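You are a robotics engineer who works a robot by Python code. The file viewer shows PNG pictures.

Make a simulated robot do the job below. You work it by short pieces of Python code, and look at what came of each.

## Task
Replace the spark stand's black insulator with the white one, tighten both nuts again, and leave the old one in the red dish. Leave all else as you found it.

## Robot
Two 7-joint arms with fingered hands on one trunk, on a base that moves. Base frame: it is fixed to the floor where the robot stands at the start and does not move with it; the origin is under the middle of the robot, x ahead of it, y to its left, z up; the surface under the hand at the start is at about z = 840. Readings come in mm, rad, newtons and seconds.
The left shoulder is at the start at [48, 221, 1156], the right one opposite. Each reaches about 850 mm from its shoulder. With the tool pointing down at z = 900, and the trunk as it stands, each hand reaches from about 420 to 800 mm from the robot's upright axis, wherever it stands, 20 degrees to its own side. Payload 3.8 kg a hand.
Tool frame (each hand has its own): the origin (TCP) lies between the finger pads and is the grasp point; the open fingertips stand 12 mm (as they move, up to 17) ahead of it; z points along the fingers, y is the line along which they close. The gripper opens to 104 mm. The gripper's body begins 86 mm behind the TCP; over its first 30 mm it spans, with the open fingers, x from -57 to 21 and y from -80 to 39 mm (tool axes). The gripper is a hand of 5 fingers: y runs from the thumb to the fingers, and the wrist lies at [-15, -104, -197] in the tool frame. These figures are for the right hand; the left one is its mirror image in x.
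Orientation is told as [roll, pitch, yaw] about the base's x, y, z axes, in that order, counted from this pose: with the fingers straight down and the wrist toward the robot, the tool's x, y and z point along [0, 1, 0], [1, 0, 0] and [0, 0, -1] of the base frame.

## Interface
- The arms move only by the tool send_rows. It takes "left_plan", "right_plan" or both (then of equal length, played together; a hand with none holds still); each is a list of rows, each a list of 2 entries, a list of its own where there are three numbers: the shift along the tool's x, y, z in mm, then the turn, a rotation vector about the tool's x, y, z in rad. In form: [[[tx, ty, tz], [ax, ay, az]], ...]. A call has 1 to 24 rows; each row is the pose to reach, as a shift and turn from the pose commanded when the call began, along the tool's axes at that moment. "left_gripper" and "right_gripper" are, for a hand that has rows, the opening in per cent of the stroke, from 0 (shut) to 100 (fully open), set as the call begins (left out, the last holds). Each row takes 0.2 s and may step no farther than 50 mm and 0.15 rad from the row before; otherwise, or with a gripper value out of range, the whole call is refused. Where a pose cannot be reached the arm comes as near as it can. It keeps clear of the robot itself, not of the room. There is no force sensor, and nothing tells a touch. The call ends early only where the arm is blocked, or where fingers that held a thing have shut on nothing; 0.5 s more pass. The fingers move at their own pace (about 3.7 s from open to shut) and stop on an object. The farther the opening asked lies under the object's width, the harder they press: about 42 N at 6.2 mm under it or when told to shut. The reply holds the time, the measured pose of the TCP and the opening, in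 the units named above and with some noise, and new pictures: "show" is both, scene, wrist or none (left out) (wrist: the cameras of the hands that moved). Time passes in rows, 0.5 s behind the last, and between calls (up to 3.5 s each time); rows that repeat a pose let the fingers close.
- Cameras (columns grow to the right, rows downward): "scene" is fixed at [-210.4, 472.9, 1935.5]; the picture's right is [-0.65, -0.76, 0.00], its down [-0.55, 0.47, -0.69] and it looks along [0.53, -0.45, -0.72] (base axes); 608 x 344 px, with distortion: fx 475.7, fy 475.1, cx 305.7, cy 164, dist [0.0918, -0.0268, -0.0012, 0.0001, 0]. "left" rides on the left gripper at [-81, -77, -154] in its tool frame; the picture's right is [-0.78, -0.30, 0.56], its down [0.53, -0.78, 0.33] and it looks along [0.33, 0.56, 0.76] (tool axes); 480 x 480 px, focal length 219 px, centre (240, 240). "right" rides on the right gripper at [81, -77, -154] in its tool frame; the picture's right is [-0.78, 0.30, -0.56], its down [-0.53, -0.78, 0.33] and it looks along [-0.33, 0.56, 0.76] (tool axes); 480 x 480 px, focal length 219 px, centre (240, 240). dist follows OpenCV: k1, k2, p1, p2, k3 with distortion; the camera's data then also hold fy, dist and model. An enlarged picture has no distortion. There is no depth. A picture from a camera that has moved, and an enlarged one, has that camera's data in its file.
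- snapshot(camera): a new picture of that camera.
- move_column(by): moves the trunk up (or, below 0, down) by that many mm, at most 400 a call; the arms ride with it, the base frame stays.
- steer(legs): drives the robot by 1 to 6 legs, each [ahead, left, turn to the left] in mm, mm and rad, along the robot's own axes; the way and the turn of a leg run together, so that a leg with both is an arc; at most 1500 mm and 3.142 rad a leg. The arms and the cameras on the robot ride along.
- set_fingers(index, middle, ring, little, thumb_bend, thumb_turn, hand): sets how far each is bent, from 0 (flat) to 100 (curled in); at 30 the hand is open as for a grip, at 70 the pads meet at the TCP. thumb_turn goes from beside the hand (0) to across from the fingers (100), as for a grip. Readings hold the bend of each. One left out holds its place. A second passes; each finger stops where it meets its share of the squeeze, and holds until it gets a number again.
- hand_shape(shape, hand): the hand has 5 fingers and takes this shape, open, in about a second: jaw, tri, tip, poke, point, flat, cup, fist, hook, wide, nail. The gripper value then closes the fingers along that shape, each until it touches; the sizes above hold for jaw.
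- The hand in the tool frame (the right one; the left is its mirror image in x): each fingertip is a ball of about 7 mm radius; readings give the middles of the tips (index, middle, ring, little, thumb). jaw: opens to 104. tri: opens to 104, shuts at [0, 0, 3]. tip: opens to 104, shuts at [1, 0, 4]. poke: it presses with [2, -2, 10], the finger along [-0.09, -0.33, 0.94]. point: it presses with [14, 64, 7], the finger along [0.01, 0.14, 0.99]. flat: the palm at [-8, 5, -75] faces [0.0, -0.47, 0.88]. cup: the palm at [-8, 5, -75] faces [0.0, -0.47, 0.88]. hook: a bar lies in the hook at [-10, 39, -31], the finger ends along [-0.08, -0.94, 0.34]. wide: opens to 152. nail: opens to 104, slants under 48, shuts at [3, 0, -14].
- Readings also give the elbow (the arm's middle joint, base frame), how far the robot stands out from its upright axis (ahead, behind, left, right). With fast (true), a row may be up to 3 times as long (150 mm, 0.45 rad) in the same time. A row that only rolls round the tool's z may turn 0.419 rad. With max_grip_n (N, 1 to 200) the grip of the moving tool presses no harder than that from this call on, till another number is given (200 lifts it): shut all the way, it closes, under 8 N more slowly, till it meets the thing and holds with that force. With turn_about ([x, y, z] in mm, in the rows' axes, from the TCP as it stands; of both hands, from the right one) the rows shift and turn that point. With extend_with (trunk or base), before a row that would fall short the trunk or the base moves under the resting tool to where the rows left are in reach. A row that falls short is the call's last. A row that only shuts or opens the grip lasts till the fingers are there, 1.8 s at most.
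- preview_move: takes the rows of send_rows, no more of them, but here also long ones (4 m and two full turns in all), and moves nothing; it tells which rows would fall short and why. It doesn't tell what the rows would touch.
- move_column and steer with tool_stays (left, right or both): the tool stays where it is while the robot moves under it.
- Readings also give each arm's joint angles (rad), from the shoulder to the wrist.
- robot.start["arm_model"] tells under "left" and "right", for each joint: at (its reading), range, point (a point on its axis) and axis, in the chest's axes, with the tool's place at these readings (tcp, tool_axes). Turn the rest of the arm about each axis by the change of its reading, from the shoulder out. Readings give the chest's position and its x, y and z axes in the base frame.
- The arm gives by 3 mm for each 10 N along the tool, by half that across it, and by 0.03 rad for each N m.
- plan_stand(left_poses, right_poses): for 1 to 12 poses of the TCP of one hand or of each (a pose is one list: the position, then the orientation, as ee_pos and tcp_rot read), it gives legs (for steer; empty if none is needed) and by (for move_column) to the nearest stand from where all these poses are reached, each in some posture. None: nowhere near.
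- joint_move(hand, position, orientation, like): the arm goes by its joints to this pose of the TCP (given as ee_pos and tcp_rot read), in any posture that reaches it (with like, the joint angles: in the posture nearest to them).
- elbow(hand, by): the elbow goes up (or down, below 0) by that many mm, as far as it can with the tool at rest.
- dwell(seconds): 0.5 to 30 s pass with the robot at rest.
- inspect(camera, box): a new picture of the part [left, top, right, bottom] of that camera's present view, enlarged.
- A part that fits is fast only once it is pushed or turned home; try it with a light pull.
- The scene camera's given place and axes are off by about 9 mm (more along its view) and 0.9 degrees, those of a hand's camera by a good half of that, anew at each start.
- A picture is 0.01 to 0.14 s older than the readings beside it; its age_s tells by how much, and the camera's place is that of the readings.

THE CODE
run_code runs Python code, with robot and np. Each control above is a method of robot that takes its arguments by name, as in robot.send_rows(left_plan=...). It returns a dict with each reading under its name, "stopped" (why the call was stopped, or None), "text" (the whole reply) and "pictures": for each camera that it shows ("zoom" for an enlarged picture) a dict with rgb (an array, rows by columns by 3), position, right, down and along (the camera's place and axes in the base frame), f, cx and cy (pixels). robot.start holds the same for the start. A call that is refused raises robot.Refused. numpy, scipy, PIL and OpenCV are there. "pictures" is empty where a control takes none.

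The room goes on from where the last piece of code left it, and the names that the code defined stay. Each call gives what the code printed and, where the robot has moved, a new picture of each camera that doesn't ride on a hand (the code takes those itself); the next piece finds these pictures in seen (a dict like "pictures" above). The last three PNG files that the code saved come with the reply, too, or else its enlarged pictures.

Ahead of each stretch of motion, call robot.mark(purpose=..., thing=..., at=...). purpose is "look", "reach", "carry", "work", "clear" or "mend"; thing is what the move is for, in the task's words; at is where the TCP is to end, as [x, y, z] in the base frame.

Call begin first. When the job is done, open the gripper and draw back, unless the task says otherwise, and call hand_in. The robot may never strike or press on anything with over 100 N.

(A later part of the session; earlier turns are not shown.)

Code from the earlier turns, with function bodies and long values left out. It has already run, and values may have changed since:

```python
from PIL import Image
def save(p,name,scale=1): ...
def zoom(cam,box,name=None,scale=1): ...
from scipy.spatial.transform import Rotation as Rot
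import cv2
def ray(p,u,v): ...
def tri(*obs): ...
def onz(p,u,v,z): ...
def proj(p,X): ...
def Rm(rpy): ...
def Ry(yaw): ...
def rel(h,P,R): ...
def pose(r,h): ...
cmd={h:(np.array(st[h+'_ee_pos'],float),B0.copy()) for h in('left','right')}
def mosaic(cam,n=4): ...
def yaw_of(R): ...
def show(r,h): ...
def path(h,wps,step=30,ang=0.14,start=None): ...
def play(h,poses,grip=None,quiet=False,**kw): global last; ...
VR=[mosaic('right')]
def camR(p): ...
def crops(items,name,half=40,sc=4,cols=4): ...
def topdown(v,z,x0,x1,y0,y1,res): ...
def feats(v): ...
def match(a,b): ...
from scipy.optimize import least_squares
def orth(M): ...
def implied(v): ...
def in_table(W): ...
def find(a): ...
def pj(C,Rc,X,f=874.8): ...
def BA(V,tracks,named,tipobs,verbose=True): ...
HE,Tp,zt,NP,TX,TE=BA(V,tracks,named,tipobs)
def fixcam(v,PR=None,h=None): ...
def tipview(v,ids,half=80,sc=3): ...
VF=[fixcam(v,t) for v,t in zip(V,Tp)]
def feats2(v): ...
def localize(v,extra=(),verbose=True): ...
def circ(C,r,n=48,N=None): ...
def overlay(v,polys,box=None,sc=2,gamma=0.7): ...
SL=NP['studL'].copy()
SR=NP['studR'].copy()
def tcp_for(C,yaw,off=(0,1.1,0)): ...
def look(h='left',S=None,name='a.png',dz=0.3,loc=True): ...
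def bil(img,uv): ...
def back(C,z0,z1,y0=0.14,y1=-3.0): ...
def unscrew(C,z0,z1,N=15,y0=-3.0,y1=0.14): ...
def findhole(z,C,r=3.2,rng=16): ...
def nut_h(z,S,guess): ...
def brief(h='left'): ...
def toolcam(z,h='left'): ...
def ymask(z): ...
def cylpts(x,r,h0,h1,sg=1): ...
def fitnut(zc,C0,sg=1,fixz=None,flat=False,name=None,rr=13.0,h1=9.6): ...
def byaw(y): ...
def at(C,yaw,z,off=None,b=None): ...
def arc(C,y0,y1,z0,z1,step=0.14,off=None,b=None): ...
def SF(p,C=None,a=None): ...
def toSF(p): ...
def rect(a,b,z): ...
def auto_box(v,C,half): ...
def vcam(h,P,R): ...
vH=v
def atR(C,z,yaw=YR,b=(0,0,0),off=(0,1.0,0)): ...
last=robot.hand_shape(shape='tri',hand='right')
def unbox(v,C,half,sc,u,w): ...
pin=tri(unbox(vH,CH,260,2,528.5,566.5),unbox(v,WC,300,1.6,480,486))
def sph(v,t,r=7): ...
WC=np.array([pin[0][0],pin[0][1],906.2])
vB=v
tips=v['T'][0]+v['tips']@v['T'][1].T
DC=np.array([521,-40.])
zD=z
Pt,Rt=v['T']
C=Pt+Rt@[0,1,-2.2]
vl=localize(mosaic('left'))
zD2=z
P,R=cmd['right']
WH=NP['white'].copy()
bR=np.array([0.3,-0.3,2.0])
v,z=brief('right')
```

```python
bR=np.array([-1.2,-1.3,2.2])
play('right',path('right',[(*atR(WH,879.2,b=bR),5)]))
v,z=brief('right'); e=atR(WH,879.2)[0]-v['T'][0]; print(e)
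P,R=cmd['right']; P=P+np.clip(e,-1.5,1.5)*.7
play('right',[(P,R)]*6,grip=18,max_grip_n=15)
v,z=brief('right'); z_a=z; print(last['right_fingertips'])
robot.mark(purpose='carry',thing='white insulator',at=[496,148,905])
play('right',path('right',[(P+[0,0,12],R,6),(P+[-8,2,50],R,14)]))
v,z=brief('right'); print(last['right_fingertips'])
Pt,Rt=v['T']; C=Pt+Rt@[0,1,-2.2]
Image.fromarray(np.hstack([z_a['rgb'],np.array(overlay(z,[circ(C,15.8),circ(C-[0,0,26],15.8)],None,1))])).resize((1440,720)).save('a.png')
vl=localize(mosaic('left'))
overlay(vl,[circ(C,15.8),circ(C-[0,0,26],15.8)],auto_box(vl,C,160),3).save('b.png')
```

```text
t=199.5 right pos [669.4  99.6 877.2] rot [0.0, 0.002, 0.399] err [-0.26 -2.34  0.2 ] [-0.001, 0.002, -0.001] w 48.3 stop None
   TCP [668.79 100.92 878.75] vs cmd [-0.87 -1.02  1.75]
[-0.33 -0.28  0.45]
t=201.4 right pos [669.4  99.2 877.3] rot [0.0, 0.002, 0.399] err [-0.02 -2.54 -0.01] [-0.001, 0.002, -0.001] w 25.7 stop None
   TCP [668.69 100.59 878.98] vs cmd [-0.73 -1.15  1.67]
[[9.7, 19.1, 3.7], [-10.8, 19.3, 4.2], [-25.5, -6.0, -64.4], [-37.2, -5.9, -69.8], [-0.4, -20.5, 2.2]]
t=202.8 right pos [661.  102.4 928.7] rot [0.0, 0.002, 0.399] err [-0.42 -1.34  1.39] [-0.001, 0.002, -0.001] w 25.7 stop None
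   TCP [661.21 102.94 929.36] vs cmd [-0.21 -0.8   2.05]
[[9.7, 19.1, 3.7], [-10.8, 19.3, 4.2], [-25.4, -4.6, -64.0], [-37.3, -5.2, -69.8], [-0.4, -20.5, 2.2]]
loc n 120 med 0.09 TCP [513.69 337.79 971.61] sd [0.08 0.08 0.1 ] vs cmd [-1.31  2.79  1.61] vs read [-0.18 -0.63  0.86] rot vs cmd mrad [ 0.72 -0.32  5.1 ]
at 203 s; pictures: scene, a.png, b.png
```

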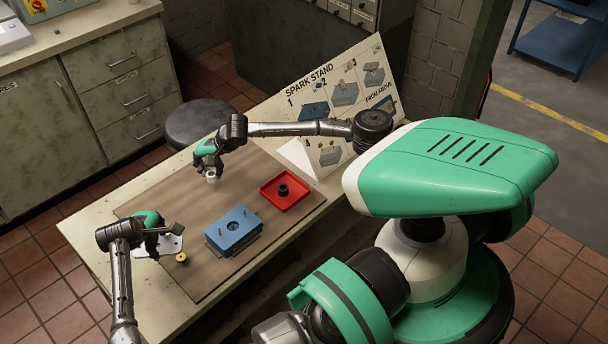

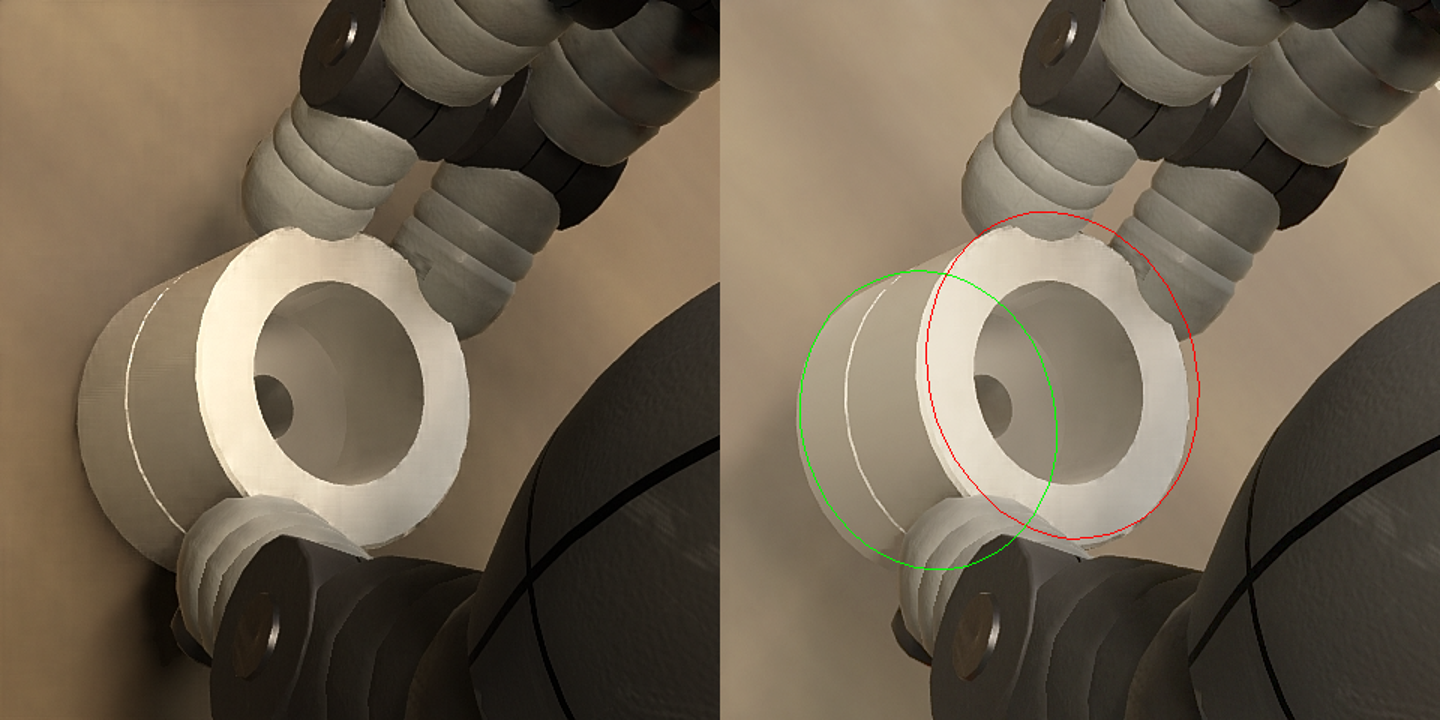

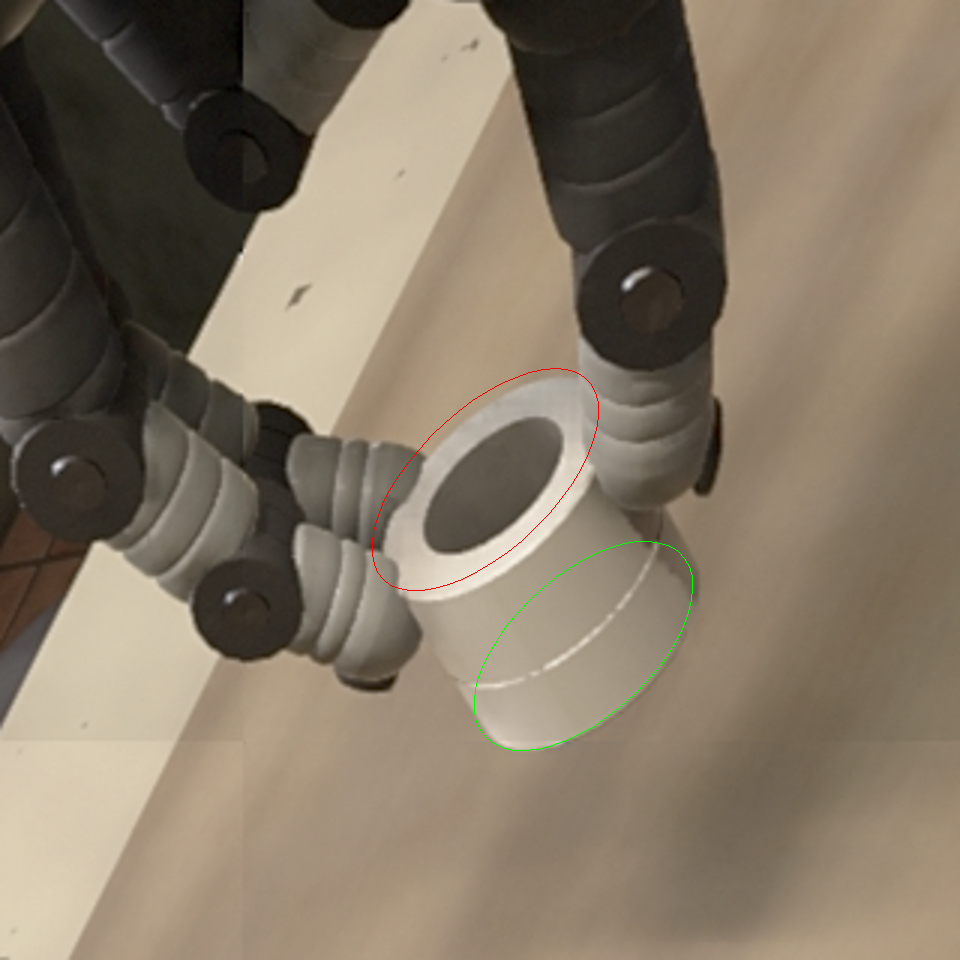

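```python
def edgefit(x0,model,iters=(8,5,3,2.5),prior=None,verbose=True):
    # model(x) -> list of (view, Nx3 polyline)
    x=np.array(x0,float); G={}
    for rng in iters:
        obs=[]
        for k,(v,p) in enumerate(model(x)):
            if id(v['rgb']) not in G: G[id(v['rgb'])]=cv2.GaussianBlur(np.sqrt(v['rgb'].astype(np.float32)+4),(0,0),0.7)
            g=G[id(v['rgb'])]; q=proj(v,p); t=np.gradient(q,axis=0); n=np.stack([t[:,1],-t[:,0]],1); n/=np.linalg.norm(n,axis=1)[:,None]
            s=np.arange(-rng,rng+.01,.2); uv=q[:,None]+n[:,None]*s[None,:,None]
            d=np.linalg.norm(bil(g,uv+.8*n[:,None])-bil(g,uv-.8*n[:,None]),axis=-1)
            j=d.argmax(1); ok=(d.max(1)>0.35)&(j>0)&(j<len(s)-1)
            obs.append((q+n*s[j][:,None],n,ok))
        def res(x):
            out=[(((proj(v,p)-e)*n).sum(1))[ok] for (v,p),(e,n,ok) in zip(model(x),obs)]
            if prior is not None: out.append((x-np.array(x0))/np.array(prior))
            return np.concatenate(out)
        s_=least_squares(res,x,loss='cauchy',f_scale=max(.5,rng/5),x_scale='jac'); x=s_.x
    if verbose: print('fit',x,'n',len(s_.fun),'med',np.median(abs(s_.fun)).round(2))
    return x
def arcp(C,r,a0,a1,N,h=0,n=40):
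    a=np.linspace(a0,a1,n); Q=np.stack([r*np.cos(a),r*np.sin(a),0*a+h],1)
    return np.array(C)+Rot.from_rotvec([N[0]/57.3,N[1]/57.3,0]).apply(Q)
def facing(v,C): d=v['position']-C; return np.arctan2(d[1],d[0])
def insmodel(views,C0):
    def m(x):
        out=[]
        for v in views:
            f=facing(v,C0)
            out+=[(v,arcp(x[:3],x[5],0,6.28,x[3:5],0,60)),(v,arcp(x[:3],x[6],f+1.6,f+4.7,x[3:5],-.3)),(v,arcp(x[:3],x[6],f-1.4,f+1.4,x[3:5],-x[7]))]
            for sgn in(-1,1): out.append((v,np.vstack([arcp(x[:3],x[6],f+sgn*1.48,f+sgn*1.48,x[3:5],-h,1) for h in np.linspace(2,24,20)])))
        return out
    return m
bR=np.array([0.8,0,2.4]); offW=(0,0.4,0)
P,R=cmd['right']
play('right',path('right',[([600,122,962],R,28),([520,144,962],R,28),(*atR(WC,950,b=bR,off=offW),14),(*atR(WC,934,b=bR,off=offW),6)]))
v,z=brief('right'); vl=localize(mosaic('left'),verbose=False); VR.append(v)
Pt,Rt=v['T']; C=Pt+Rt@[0,.4,-1]
mod=insmodel([v,vl],C); x=edgefit([*C,0,0,9.9,15.8,24.8],mod); xW=x
bot=arcp(x[:3],0,0,0,x[3:5],-25,1)[0]; print('top',x[:3],'bottom',bot,'well',WC)
for q,nm in((v,'a.png'),(vl,'b.png')): overlay(q,[p for w,p in mod(x) if w is q]+[circ([WC[0],WC[1],894.2],16.4),circ(SL,2)],auto_box(q,WC+[0,0,10],200),2.4).save(nm)
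```

```text
t=205.6 right pos [494.9 146.1 932.1] rot [0.0, 0.002, 0.399] err [-0.75 -1.77  0.5 ] [-0.001, 0.002, -0.001] w 25.7 stop None
   TCP [495.4  147.65 932.7 ] vs cmd [-0.25 -0.22  1.1 ]
fit [495.88 147.52 933.35   0.18   0.69   9.88  15.93  24.97] n 304 med 0.23
top [495.88 147.52 933.35] bottom [495.58 147.6  908.35] well [496.82 148.03 906.2 ]
at 206 s; pictures: scene, a.png, b.png
```

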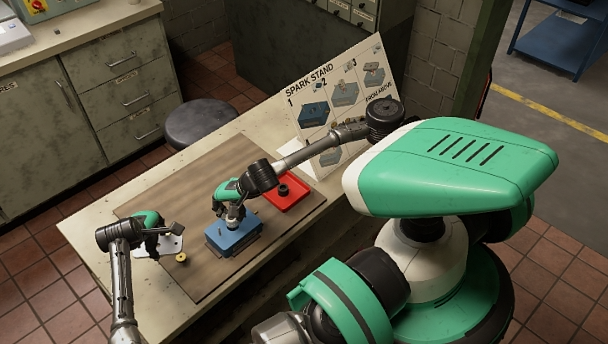

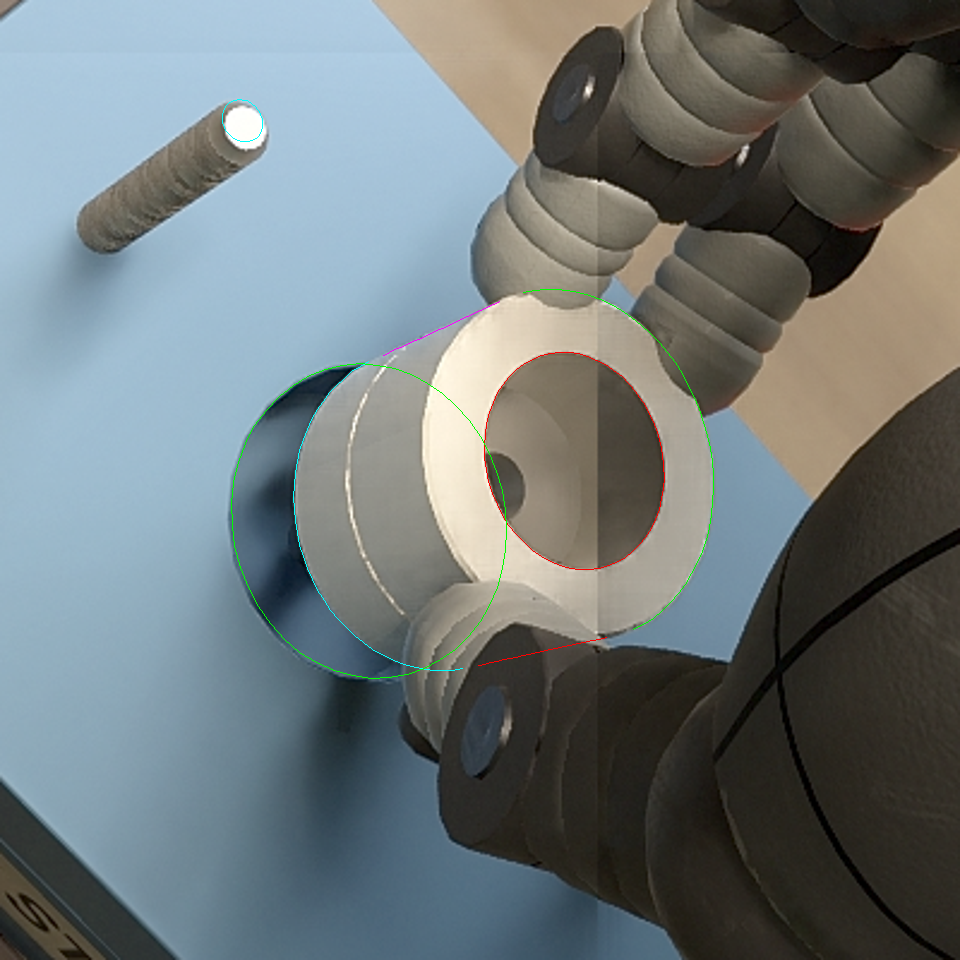

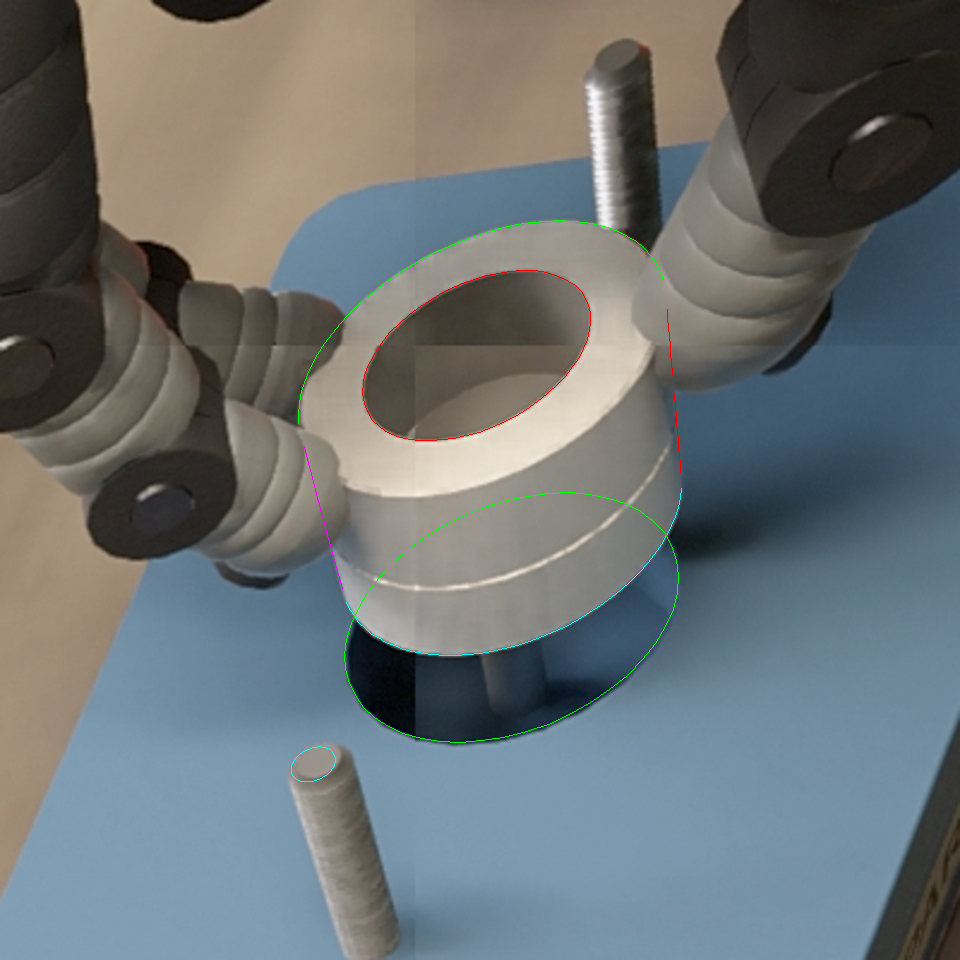

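```python
def insfit(guess):
    global v,z,vl
    v,z=brief('right'); vl=localize(mosaic('left'),verbose=False)
    Pt,Rt=v['T']; C=Pt+Rt@np.array(guess)
    mod=insmodel([v,vl],C); x=edgefit([*C,0,0,9.88,15.93,24.97],mod,prior=[9,9,9,9,9,.02,.02,.02])
    bot=arcp(x[:3],0,0,0,x[3:5],-25,1)[0]; print('top',x[:3],'bottom',bot,'well',WC,'in tool',Rt.T@(x[:3]-Pt))
    for q,nm in((v,'a.png'),(vl,'b.png')): overlay(q,[p for w,p in mod(x) if w is q]+[circ([WC[0],WC[1],894.2],16.4),circ(SL,2)],auto_box(q,WC+[0,0,10],200),2.4).save(nm)
    return x,bot
P,R=cmd['right']
play('right',path('right',[(P+[1.1,.45,-2],R,2.5),(P+[1.1,.45,-11.5],R,3.2)]))
x,bot=insfit([0,.4,-.7])
```

```text
t=206.7 right pos [497.1 147.5 921.5] rot [0.0, 0.002, 0.399] err [ 0.35 -0.82  1.4 ] [-0.001, 0.002, -0.001] w 26.0 stop None
   TCP [496.89 148.07 921.74] vs cmd [ 0.15 -0.25  1.64]
fit [497.17 147.95 922.52  -0.32   0.18   9.88  15.94  24.97] n 323 med 0.14
top [497.17 147.95 922.52] bottom [497.09 147.81 897.52] well [496.82 148.03 906.2 ] in tool [-0.22  0.2  -0.78]
at 207 s; pictures: scene, a.png, b.png
```

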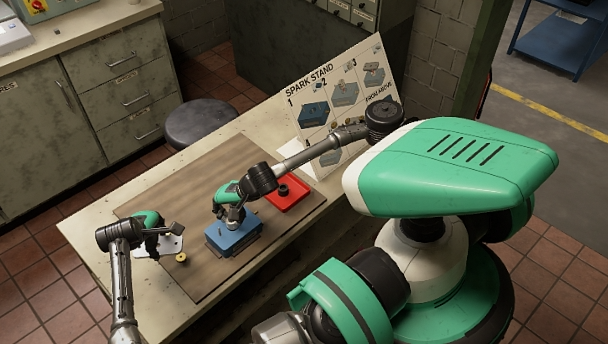

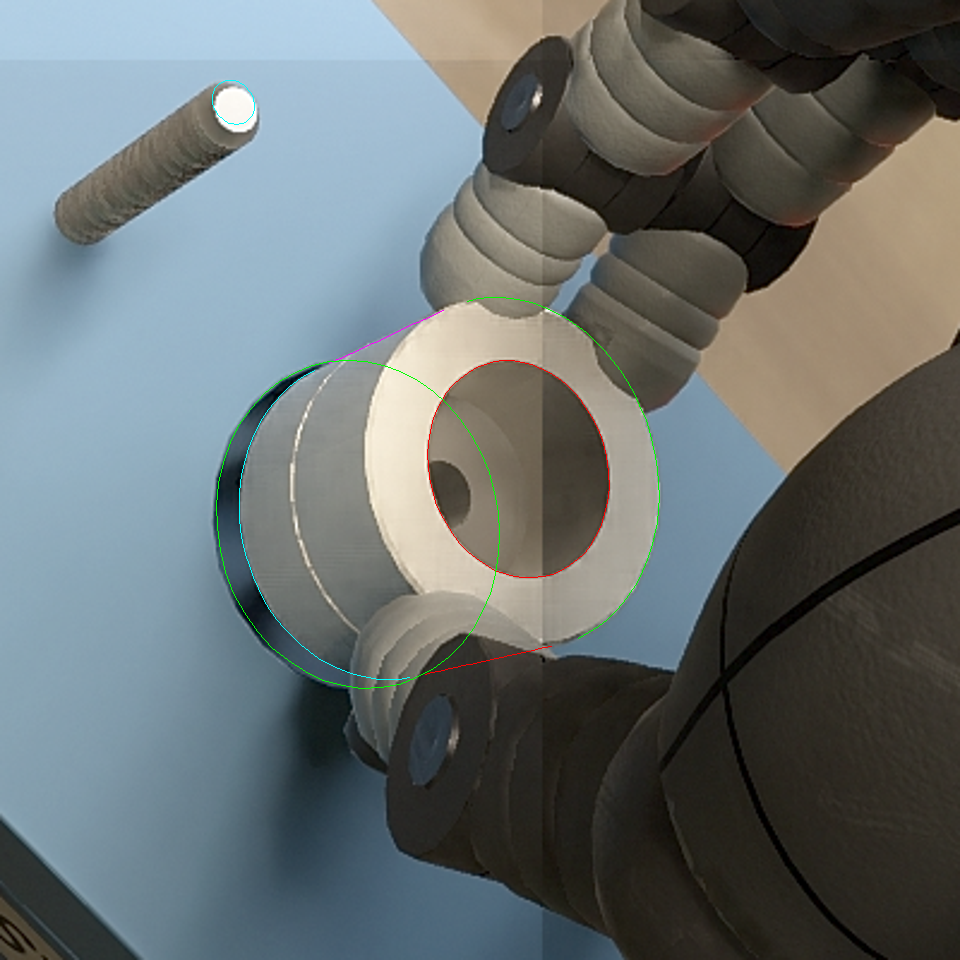

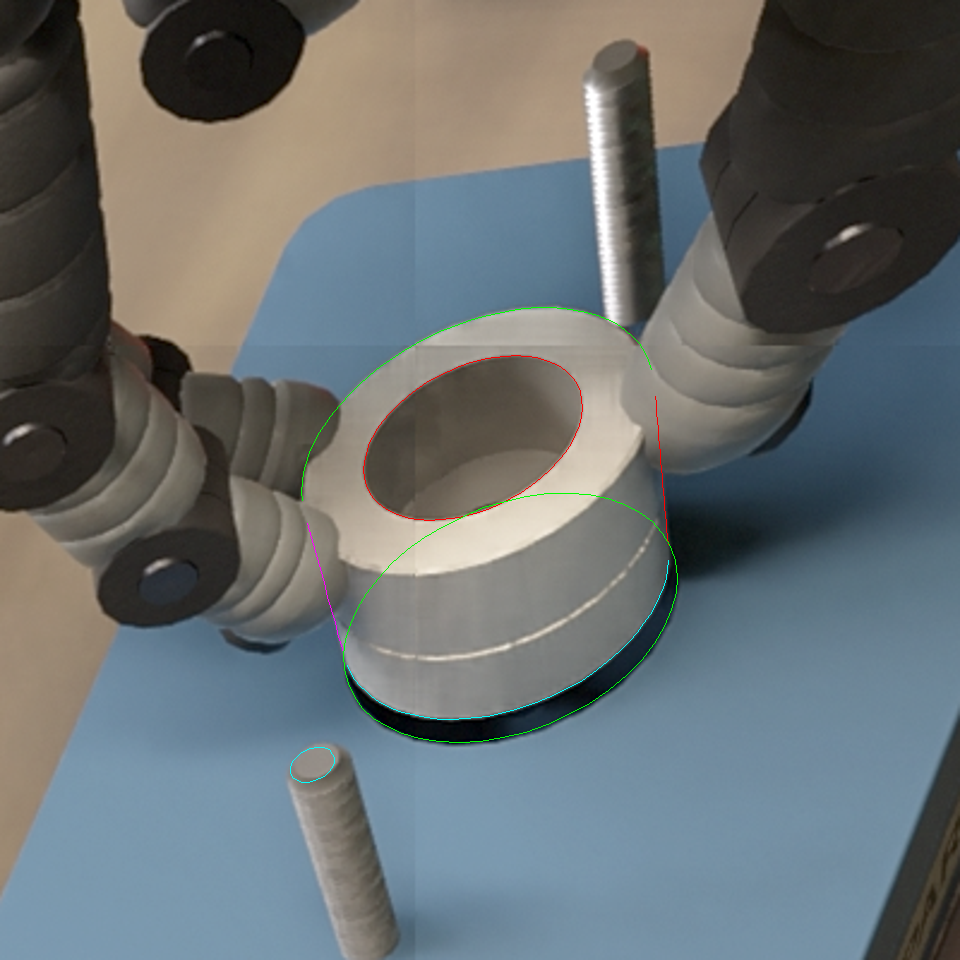

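```python
P,R=cmd['right']
play('right',path('right',[(P+[-.25,.1,-2],R,2),(P+[-.25,.1,-18.0],R,2.7)]))
v,z=brief('right'); vl=localize(mosaic('left'),verbose=False)
def topmodel(views,C0):
    def m(x):
        out=[]
        for v in views:
            f=facing(v,C0); out+=[(v,arcp(x[:3],9.88,0,6.28,x[3:5],0,60)),(v,arcp(x[:3],15.93,f+1.6,f+4.7,x[3:5],-.3))]
        return out
    return m
mod=topmodel([v,vl],WC); x=edgefit([*WC,0,0],mod)
print('old one:'); xb=edgefit([*WC,0,0],topmodel([VR[3],vH],WC))
for q,nm in((v,'a.png'),(vl,'b.png')): overlay(q,[p for w,p in mod(x) if w is q]+[circ(SL,2)],auto_box(q,WC+[0,0,10],200),2.4).save(nm)
```

```text
t=208.5 right pos [496.3 145.8 904.3] rot [0.0, 0.002, 0.398] err [-0.2  -2.62  2.2 ] [-0.001, 0.002, -0.002] w 26.0 stop None
   TCP [497.16 147.4  904.97] vs cmd [ 0.67 -1.02  2.87]
fit [497.33 147.45 905.8    0.81   0.67] n 189 med 0.11
old one:
fit [496.92 147.95 905.4    0.34   0.16] n 200 med 0.12
at 209 s; pictures: scene, a.png, b.png
```

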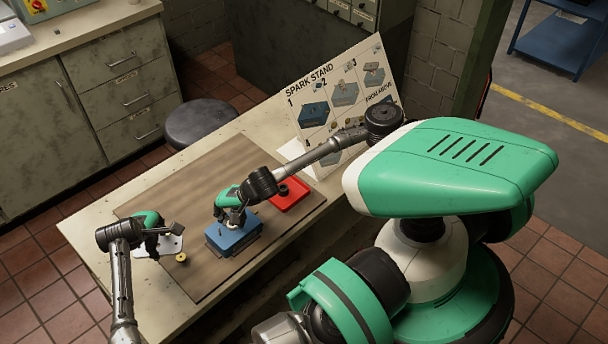

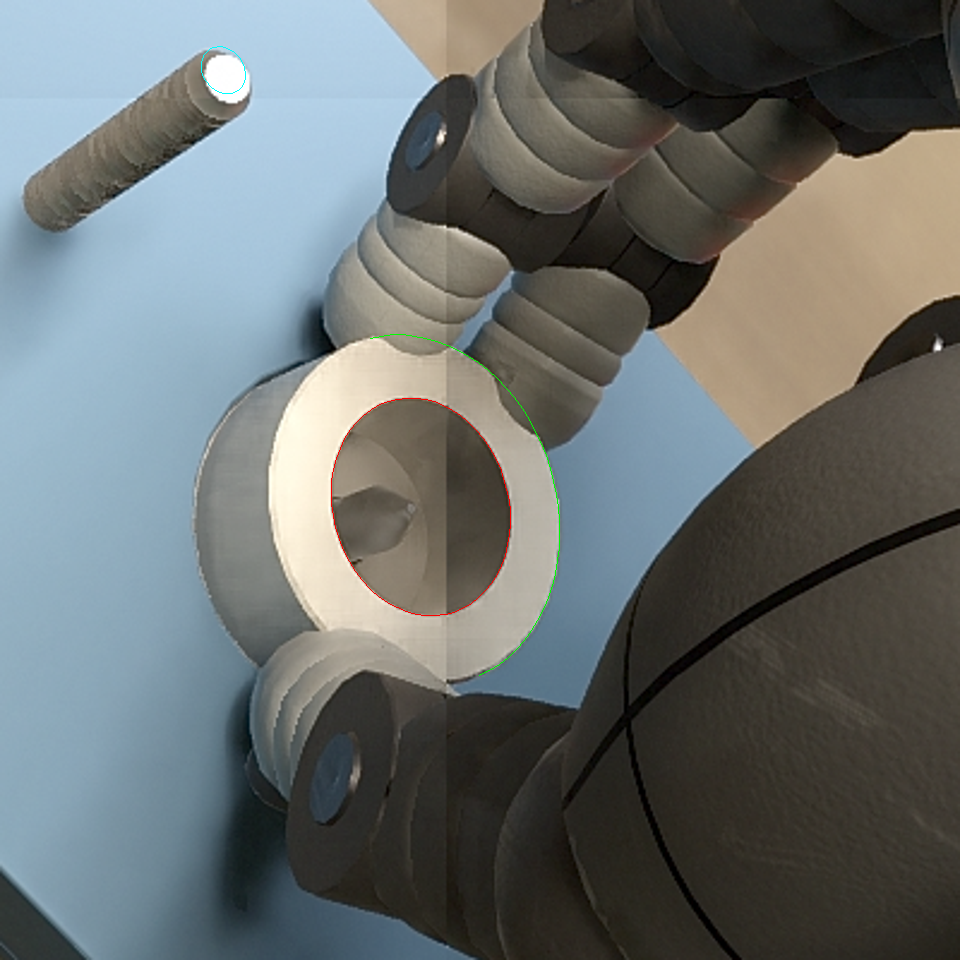

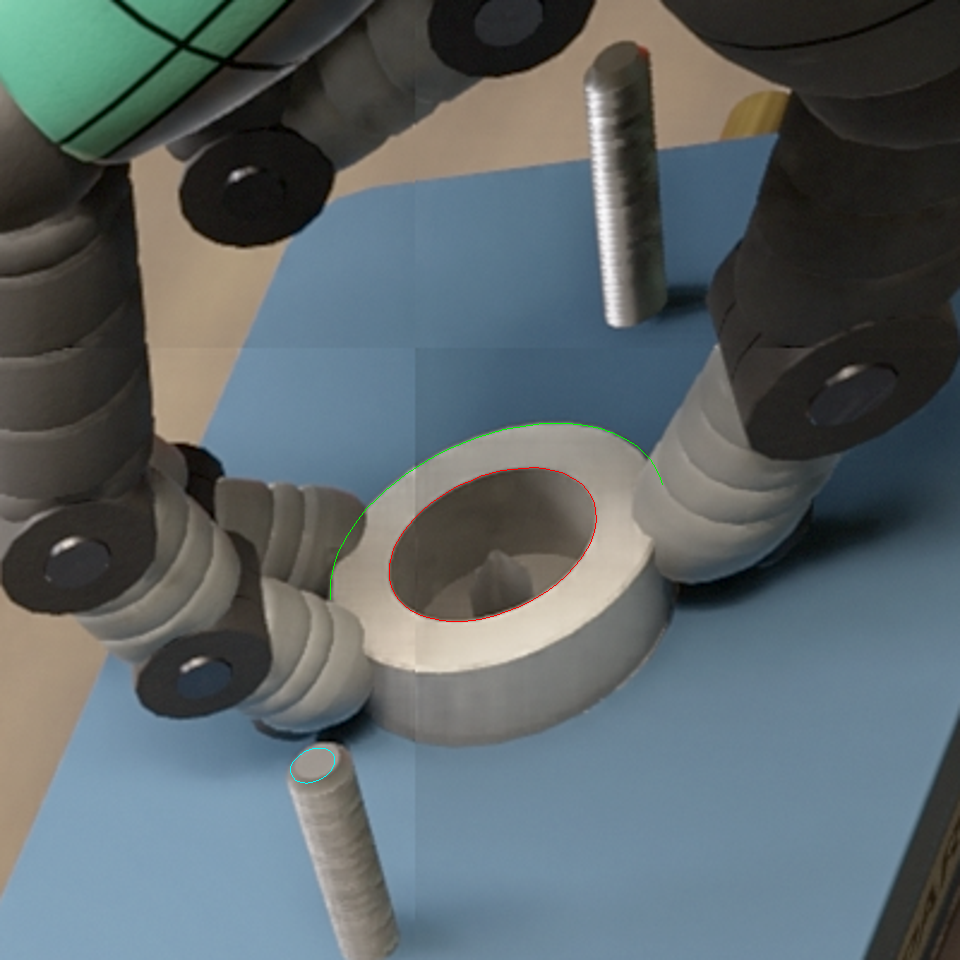

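```python
robot.mark(purpose='clear',thing='white insulator',at=[450,-105,985])
P,R=cmd['right']
play('right',[(P,R)]*3+path('right',[(P+[0,0,15],R,8),(P+[0,0,55],R,14)]),grip=46)
v,z=brief('right'); vl=localize(mosaic('left'),verbose=False); VR.append(v)
mod=topmodel([v,vl],WC); x=edgefit([*WC,0,0],mod)
for q,nm in((v,'a.png'),(vl,'b.png')): overlay(q,[p for w,p in mod(x) if w is q]+[circ(SL,2),circ(SR,2)],auto_box(q,WC+[0,0,10],240),2).save(nm)
for P_,y in (([450,-105,985],0.9),([450,-105,985],1.1),([470,-95,985],1.0)):
    print(P_,y,proj(vcam('right',P_,Ry(y)),np.array([[496,148,900],SL,SR,[600,280,868],[520,292,868]])).round().tolist(), robot.preview_move(right_plan=[rel('right',P_,Ry(y))])['text'][:150])
print('sheet',tri((VF[1],388*2,15*2),(VF[2],56*2,398*2)),onz(VF[1],651*2,190*2,843))
```

```text
t=211.6 right pos [495.  146.4 959.2] rot [0.0, 0.002, 0.399] err [-1.5  -2.02  2.1 ] [-0.001, 0.002, -0.001] w 47.9 stop None
   TCP [496.82 147.64 959.71] vs cmd [ 0.33 -0.78  2.61]
fit [496.93 147.53 905.62   0.35  -0.08] n 200 med 0.11
[450, -105, 985] 0.9 [[380.0, 255.0], [379.0, 181.0], [411.0, 276.0], [435.0, 198.0], [359.0, 160.0]] every row is in reach
right fingertips at the last pose, as now bent (base frame): [[462.0, -76.0, 982.0], [476.0, -87.0, 982.0], [465.0, -127.0, 1042
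[450, -105, 985] 1.1 [[438.0, 283.0], [448.0, 219.0], [462.0, 303.0], [498.0, 245.0], [435.0, 205.0]] right hand would fall short: row 1 (row 1: joint 7 at its end (1 is at the shoulder); short by 38.0 mm and 0.105 rad; another posture of the arm reach
[470, -95, 985] 1.0 [[388.0, 271.0], [393.0, 199.0], [415.0, 292.0], [454.0, 222.0], [381.0, 181.0]] right hand would fall short: row 1 (row 1: joint 7 at its end (1 is at the shoulder); short by 14.0 mm and 0.052 rad; another posture of the arm reach
sheet (array([ 637.37, -133.05, 1106.12]), [1.66, 1.66]) [ 497.03 -157.03  843.  ]
at 212 s; pictures: scene, a.png, b.png
```

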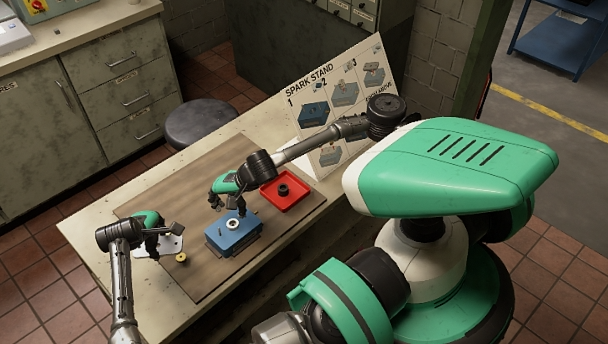

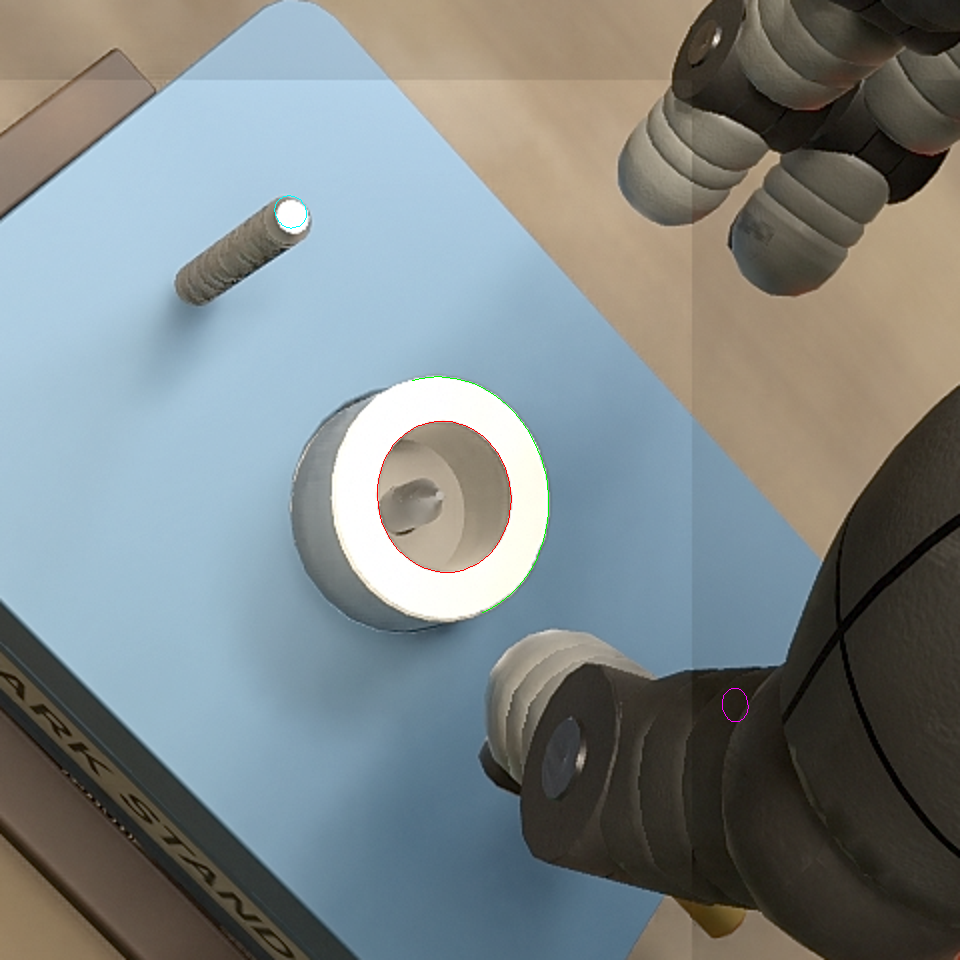

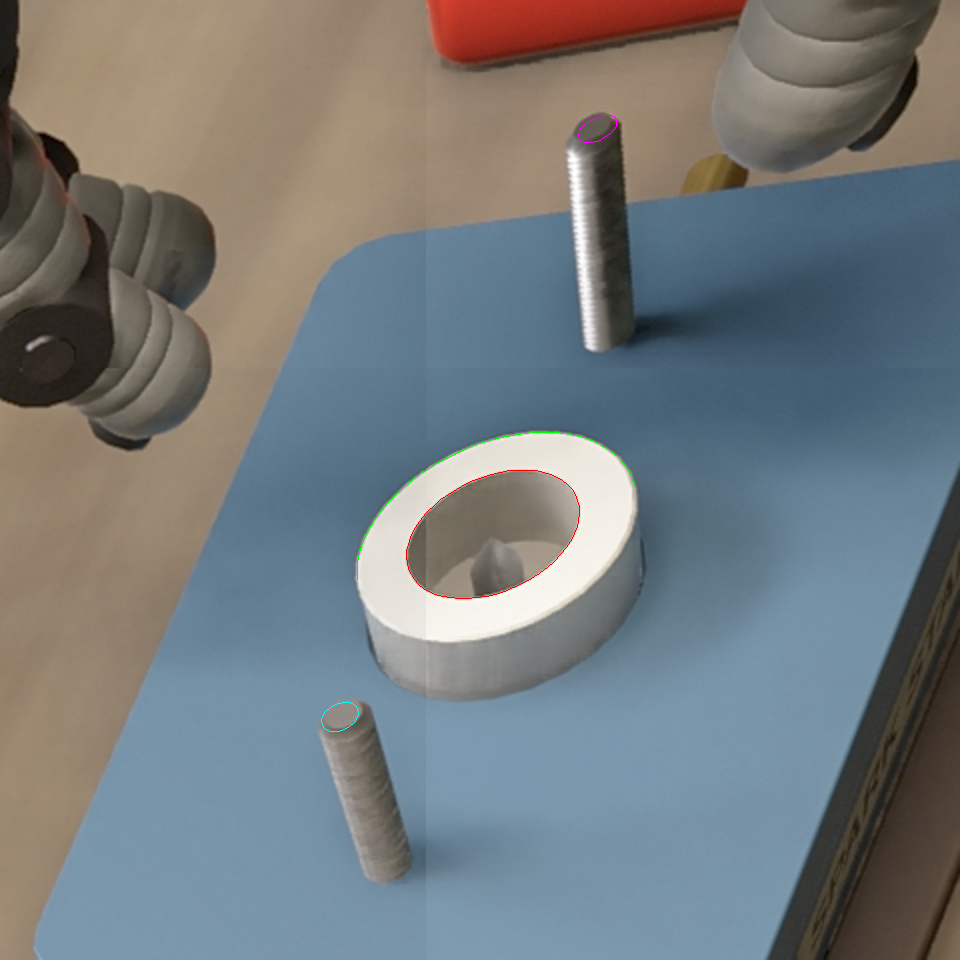

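```python
robot.mark(purpose='clear',thing='white insulator',at=[445,-105,960])
play('right',path('right',[([490,115,972],Ry(0.45),20),([448,-90,962],Ry(0.77),36),([445,-105,960],Ry(0.8),16)]))
vr=localize(mosaic('right')); VR.append(vr); vR=vr; vl=localize(mosaic('left')); vH2=vl
save(vr,'c.png',.5)
items=[(q,*proj(q,S)) for q in(vr,vl) for S in(SL,SR,pin[0])]
crops(items,'a.png',half=25,sc=8,cols=3)
print([np.round(i[1:]).tolist() for i in items])
zp=zoom('left',[200,200,320,320],'b.png',2)
```

```text
t=213.9 right pos [ 443.4 -104.6  958.3] rot [-0.002, 0.001, 0.802] err [-1.6  0.4 -1.7] [-0.002, -0.001, 0.002] w 47.9 stop None
loc n 189 med 0.14 TCP [ 443.69 -103.16  958.84] sd [0.06 0.12 0.09] vs cmd [-1.31  1.84 -1.16] vs read [-0.52  1.33  0.32] rot vs cmd mrad [-1.63 -0.78  2.24]
loc n 130 med 0.07 TCP [513.69 337.73 971.47] sd [0.06 0.05 0.1 ] vs cmd [-1.31  2.73  1.47] vs read [-0.35 -0.83  0.99] rot vs cmd mrad [0.57 0.28 5.32]
[[726.0, 267.0], [816.0, 479.0], [746.0, 428.0], [1397.0, 655.0], [1526.0, 361.0], [1473.0, 567.0]]
at 214 s; pictures: scene, c.png, a.png, b.png
```

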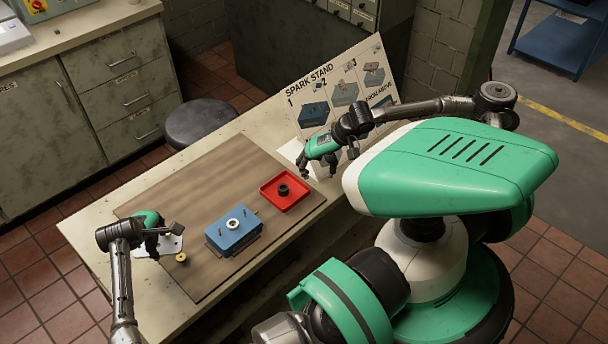

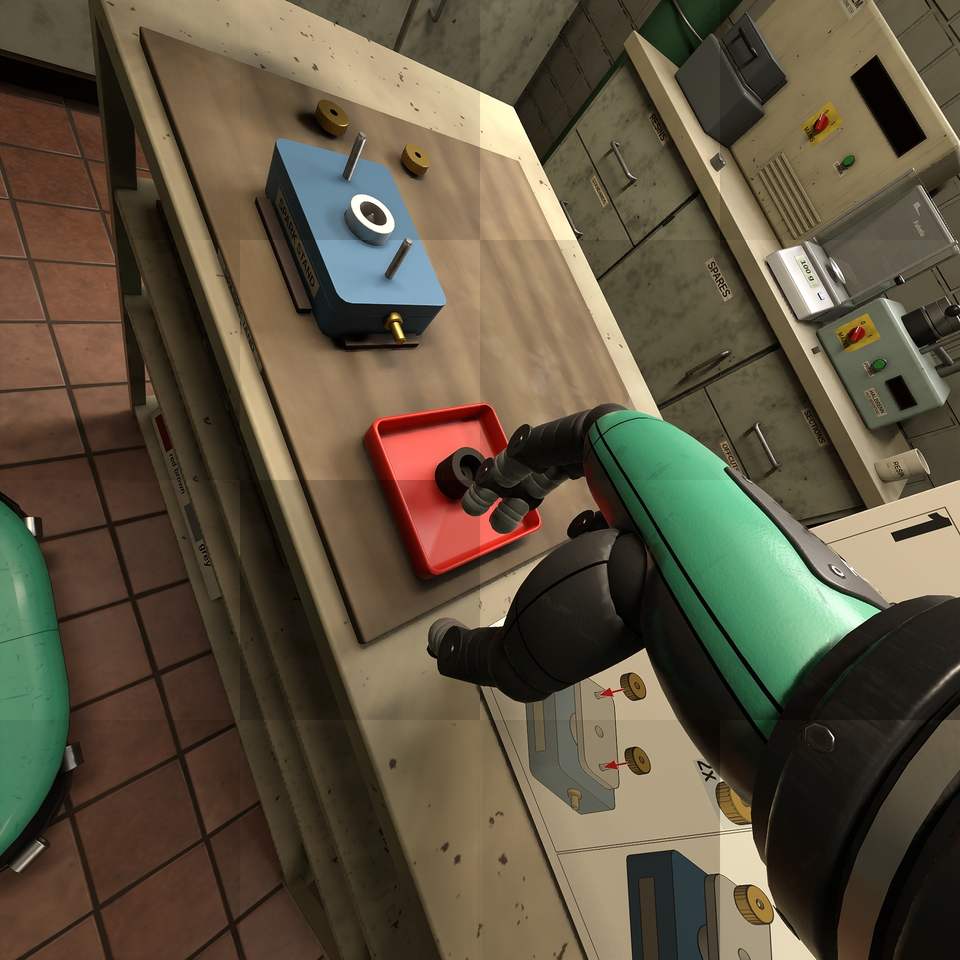

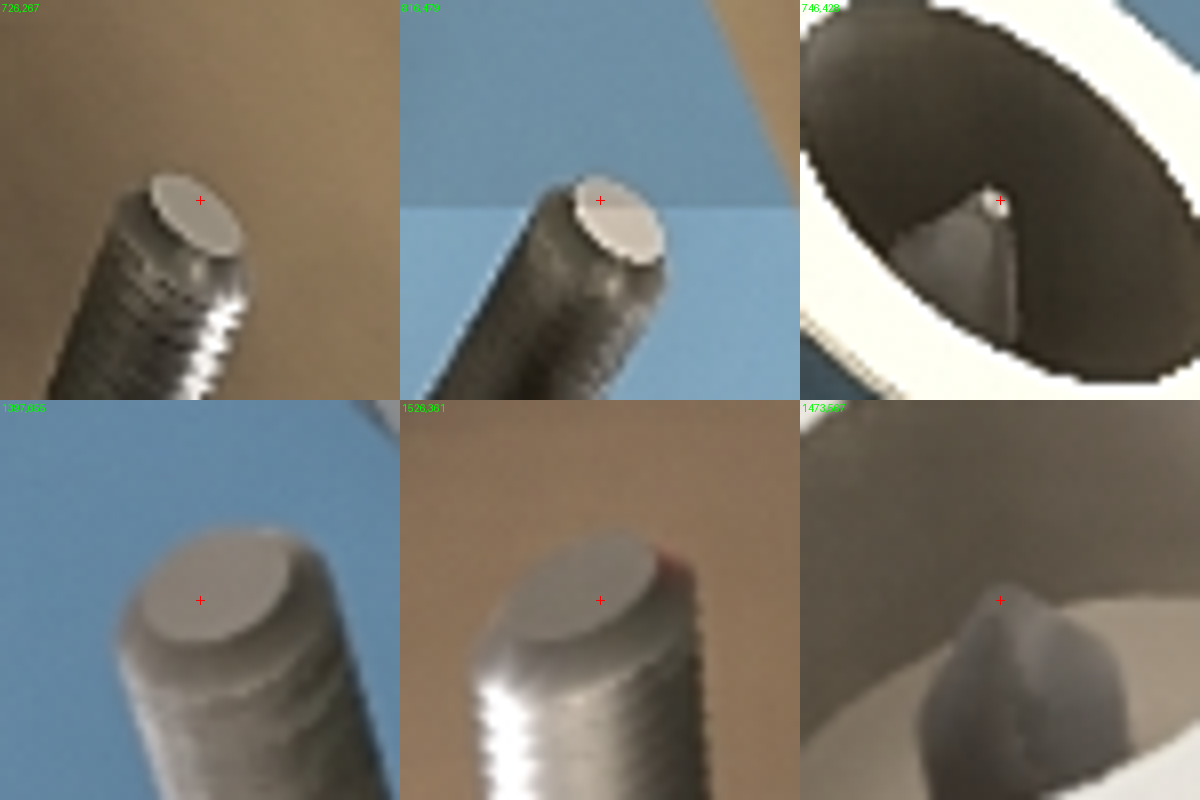

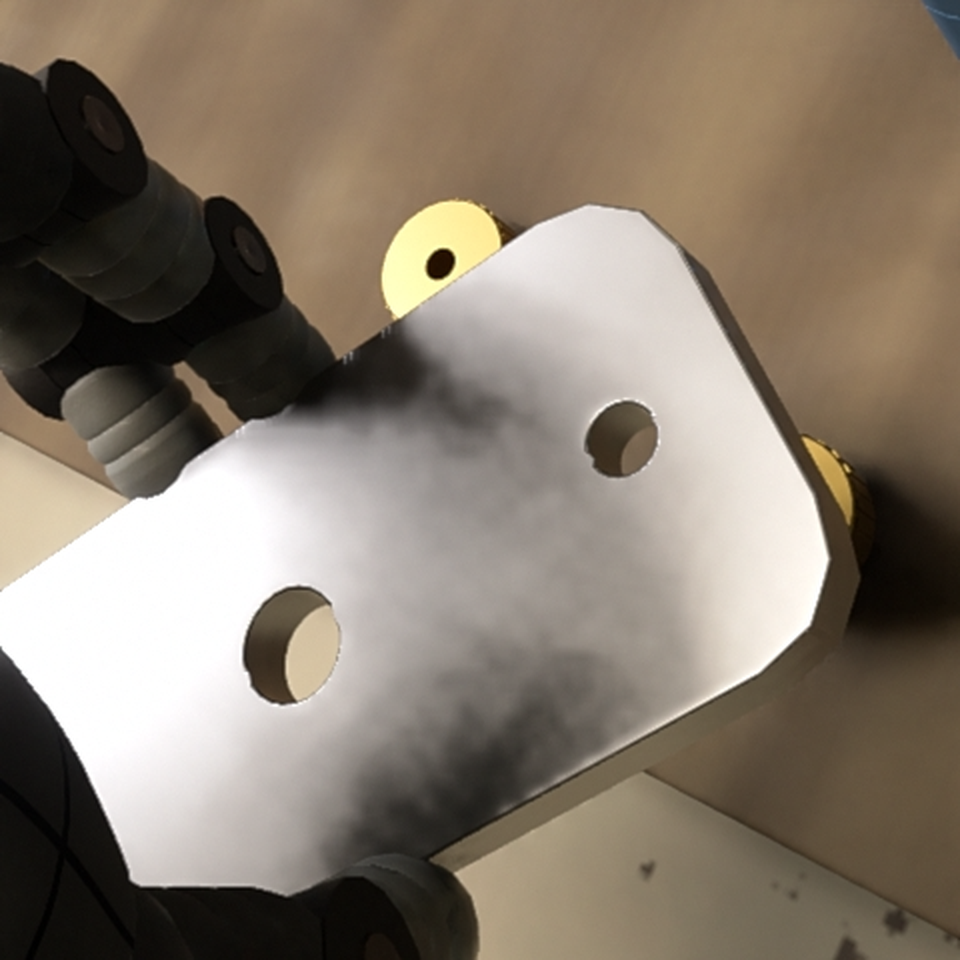

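```python
SL0,SR0=SL.copy(),SR.copy()
a=tri((vr,725.5,268.8),(vl,1399.1,653.4)); b_=tri((vr,818.4,481.5),(vl,1523.7,359.5)); print(a,b_,np.linalg.norm(a[0]-b_[0]))
SL,SR=a[0],b_[0]; AX=np.arctan2(*(SL-SR)[[1,0]])-np.pi/2; CH=np.r_[((SL+SR)/2)[:2],914.0]; print(AX,CH)
robot.mark(purpose='carry',thing='top plate of the spark stand',at=[497,148,913])
b=np.array([-0.8,1.9,1.4]); G=np.array([CH[0]-0.1,CH[1]+.3,939.5])-b
play('left',path('left',[([513,320,972],Ry(-0.55),16),([500,175,972],Ry(0.02),30),(G+[0,0,18],Ry(AX-0.004),14),(G,Ry(AX-0.004),6)]))
def platemodel(views):
    def m(x):
        Rp=Rot.from_rotvec([x[3]/57.3,x[4]/57.3,0])*Rot.from_rotvec([0,0,x[5]/57.3]); T_=lambda p: Rp.apply(p)+x[:3]
        ls=np.linspace(0,1,30)[:,None]; seg=lambda a,b: np.array(a)+(np.array(b)-np.array(a))*ls
        out=[]
        for v in views:
            ps=[circ([0,0,0],x[6],40),circ([0,-42,0],x[7],40),seg([-14,-56,0],[14,-56,0]),seg([26.5,-44,0],[26.5,-18,0]),seg([-26.5,-44,0],[-26.5,-10,0])]
            if v['hand']=='right': ps+=[circ([0,42,0],x[7],40),seg([-14,56,0],[14,56,0]),seg([-26.5,44,0],[-26.5,20,0])]
            out+=[(v,T_(p)) for p in ps]
        return out
    return m
def platefit():
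    global v,z,vr
    v,z=brief('left'); vr=localize(mosaic('right'),verbose=False); Pt,Rt=v['T']
    C=Pt+Rt@[-.4,.3,-1.1]; mod=platemodel([v,vr]); x=edgefit([*C,0,0,57.3*(yaw_of(Rt)[2]),6.1,3.7],mod,iters=(5,3,2.5))
    Rp=Rot.from_rotvec([x[3]/57.3,x[4]/57.3,0])*Rot.from_rotvec([0,0,x[5]/57.3])
    eL=SL-(Rp.apply([0,42,-8])+x[:3]);eR=SR-(Rp.apply([0,-42,-8])+x[:3]); print('stud minus hole bottom L',eL,'R',eR)
    for q,nm,hf in((v,'a.png',320),(vr,'b.png',240)): overlay(q,[p for w,p in mod(x) if w is q]+[circ(SL,2),circ(SR,2),circ([*SL[:2],894.2],3),circ([*SR[:2],894.2],3)],auto_box(q,x[:3]-[0,0,12],hf),480/hf).save(nm)
    return x,eL,eR
x,eL,eR=platefit()
```

```text
(array([493.27, 189.75, 927.63]), [0.0, 0.0]) (array([500.13, 106.16, 927.65]), [0.01, 0.01]) 83.87231853018643
0.08192839774715077 [496.7  147.95 914.  ]
t=216.9 left pos [494.9 148.1 936.8] rot [0.0, 0.001, 0.077] err [-2.5   1.75 -1.3 ] [-0.0, 0.001, -0.001] w 44.8 stop None
   TCP [495.81 146.83 937.9 ] vs cmd [-1.59  0.48 -0.2 ]
fit [497.26 146.99 937.32  -0.29  -0.39   4.76   6.08   3.66] n 385 med 0.37
stud minus hole bottom L [-0.56  0.95 -1.45] R [-0.67  1.07 -1.91]
at 217 s; pictures: scene, a.png, b.png
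```

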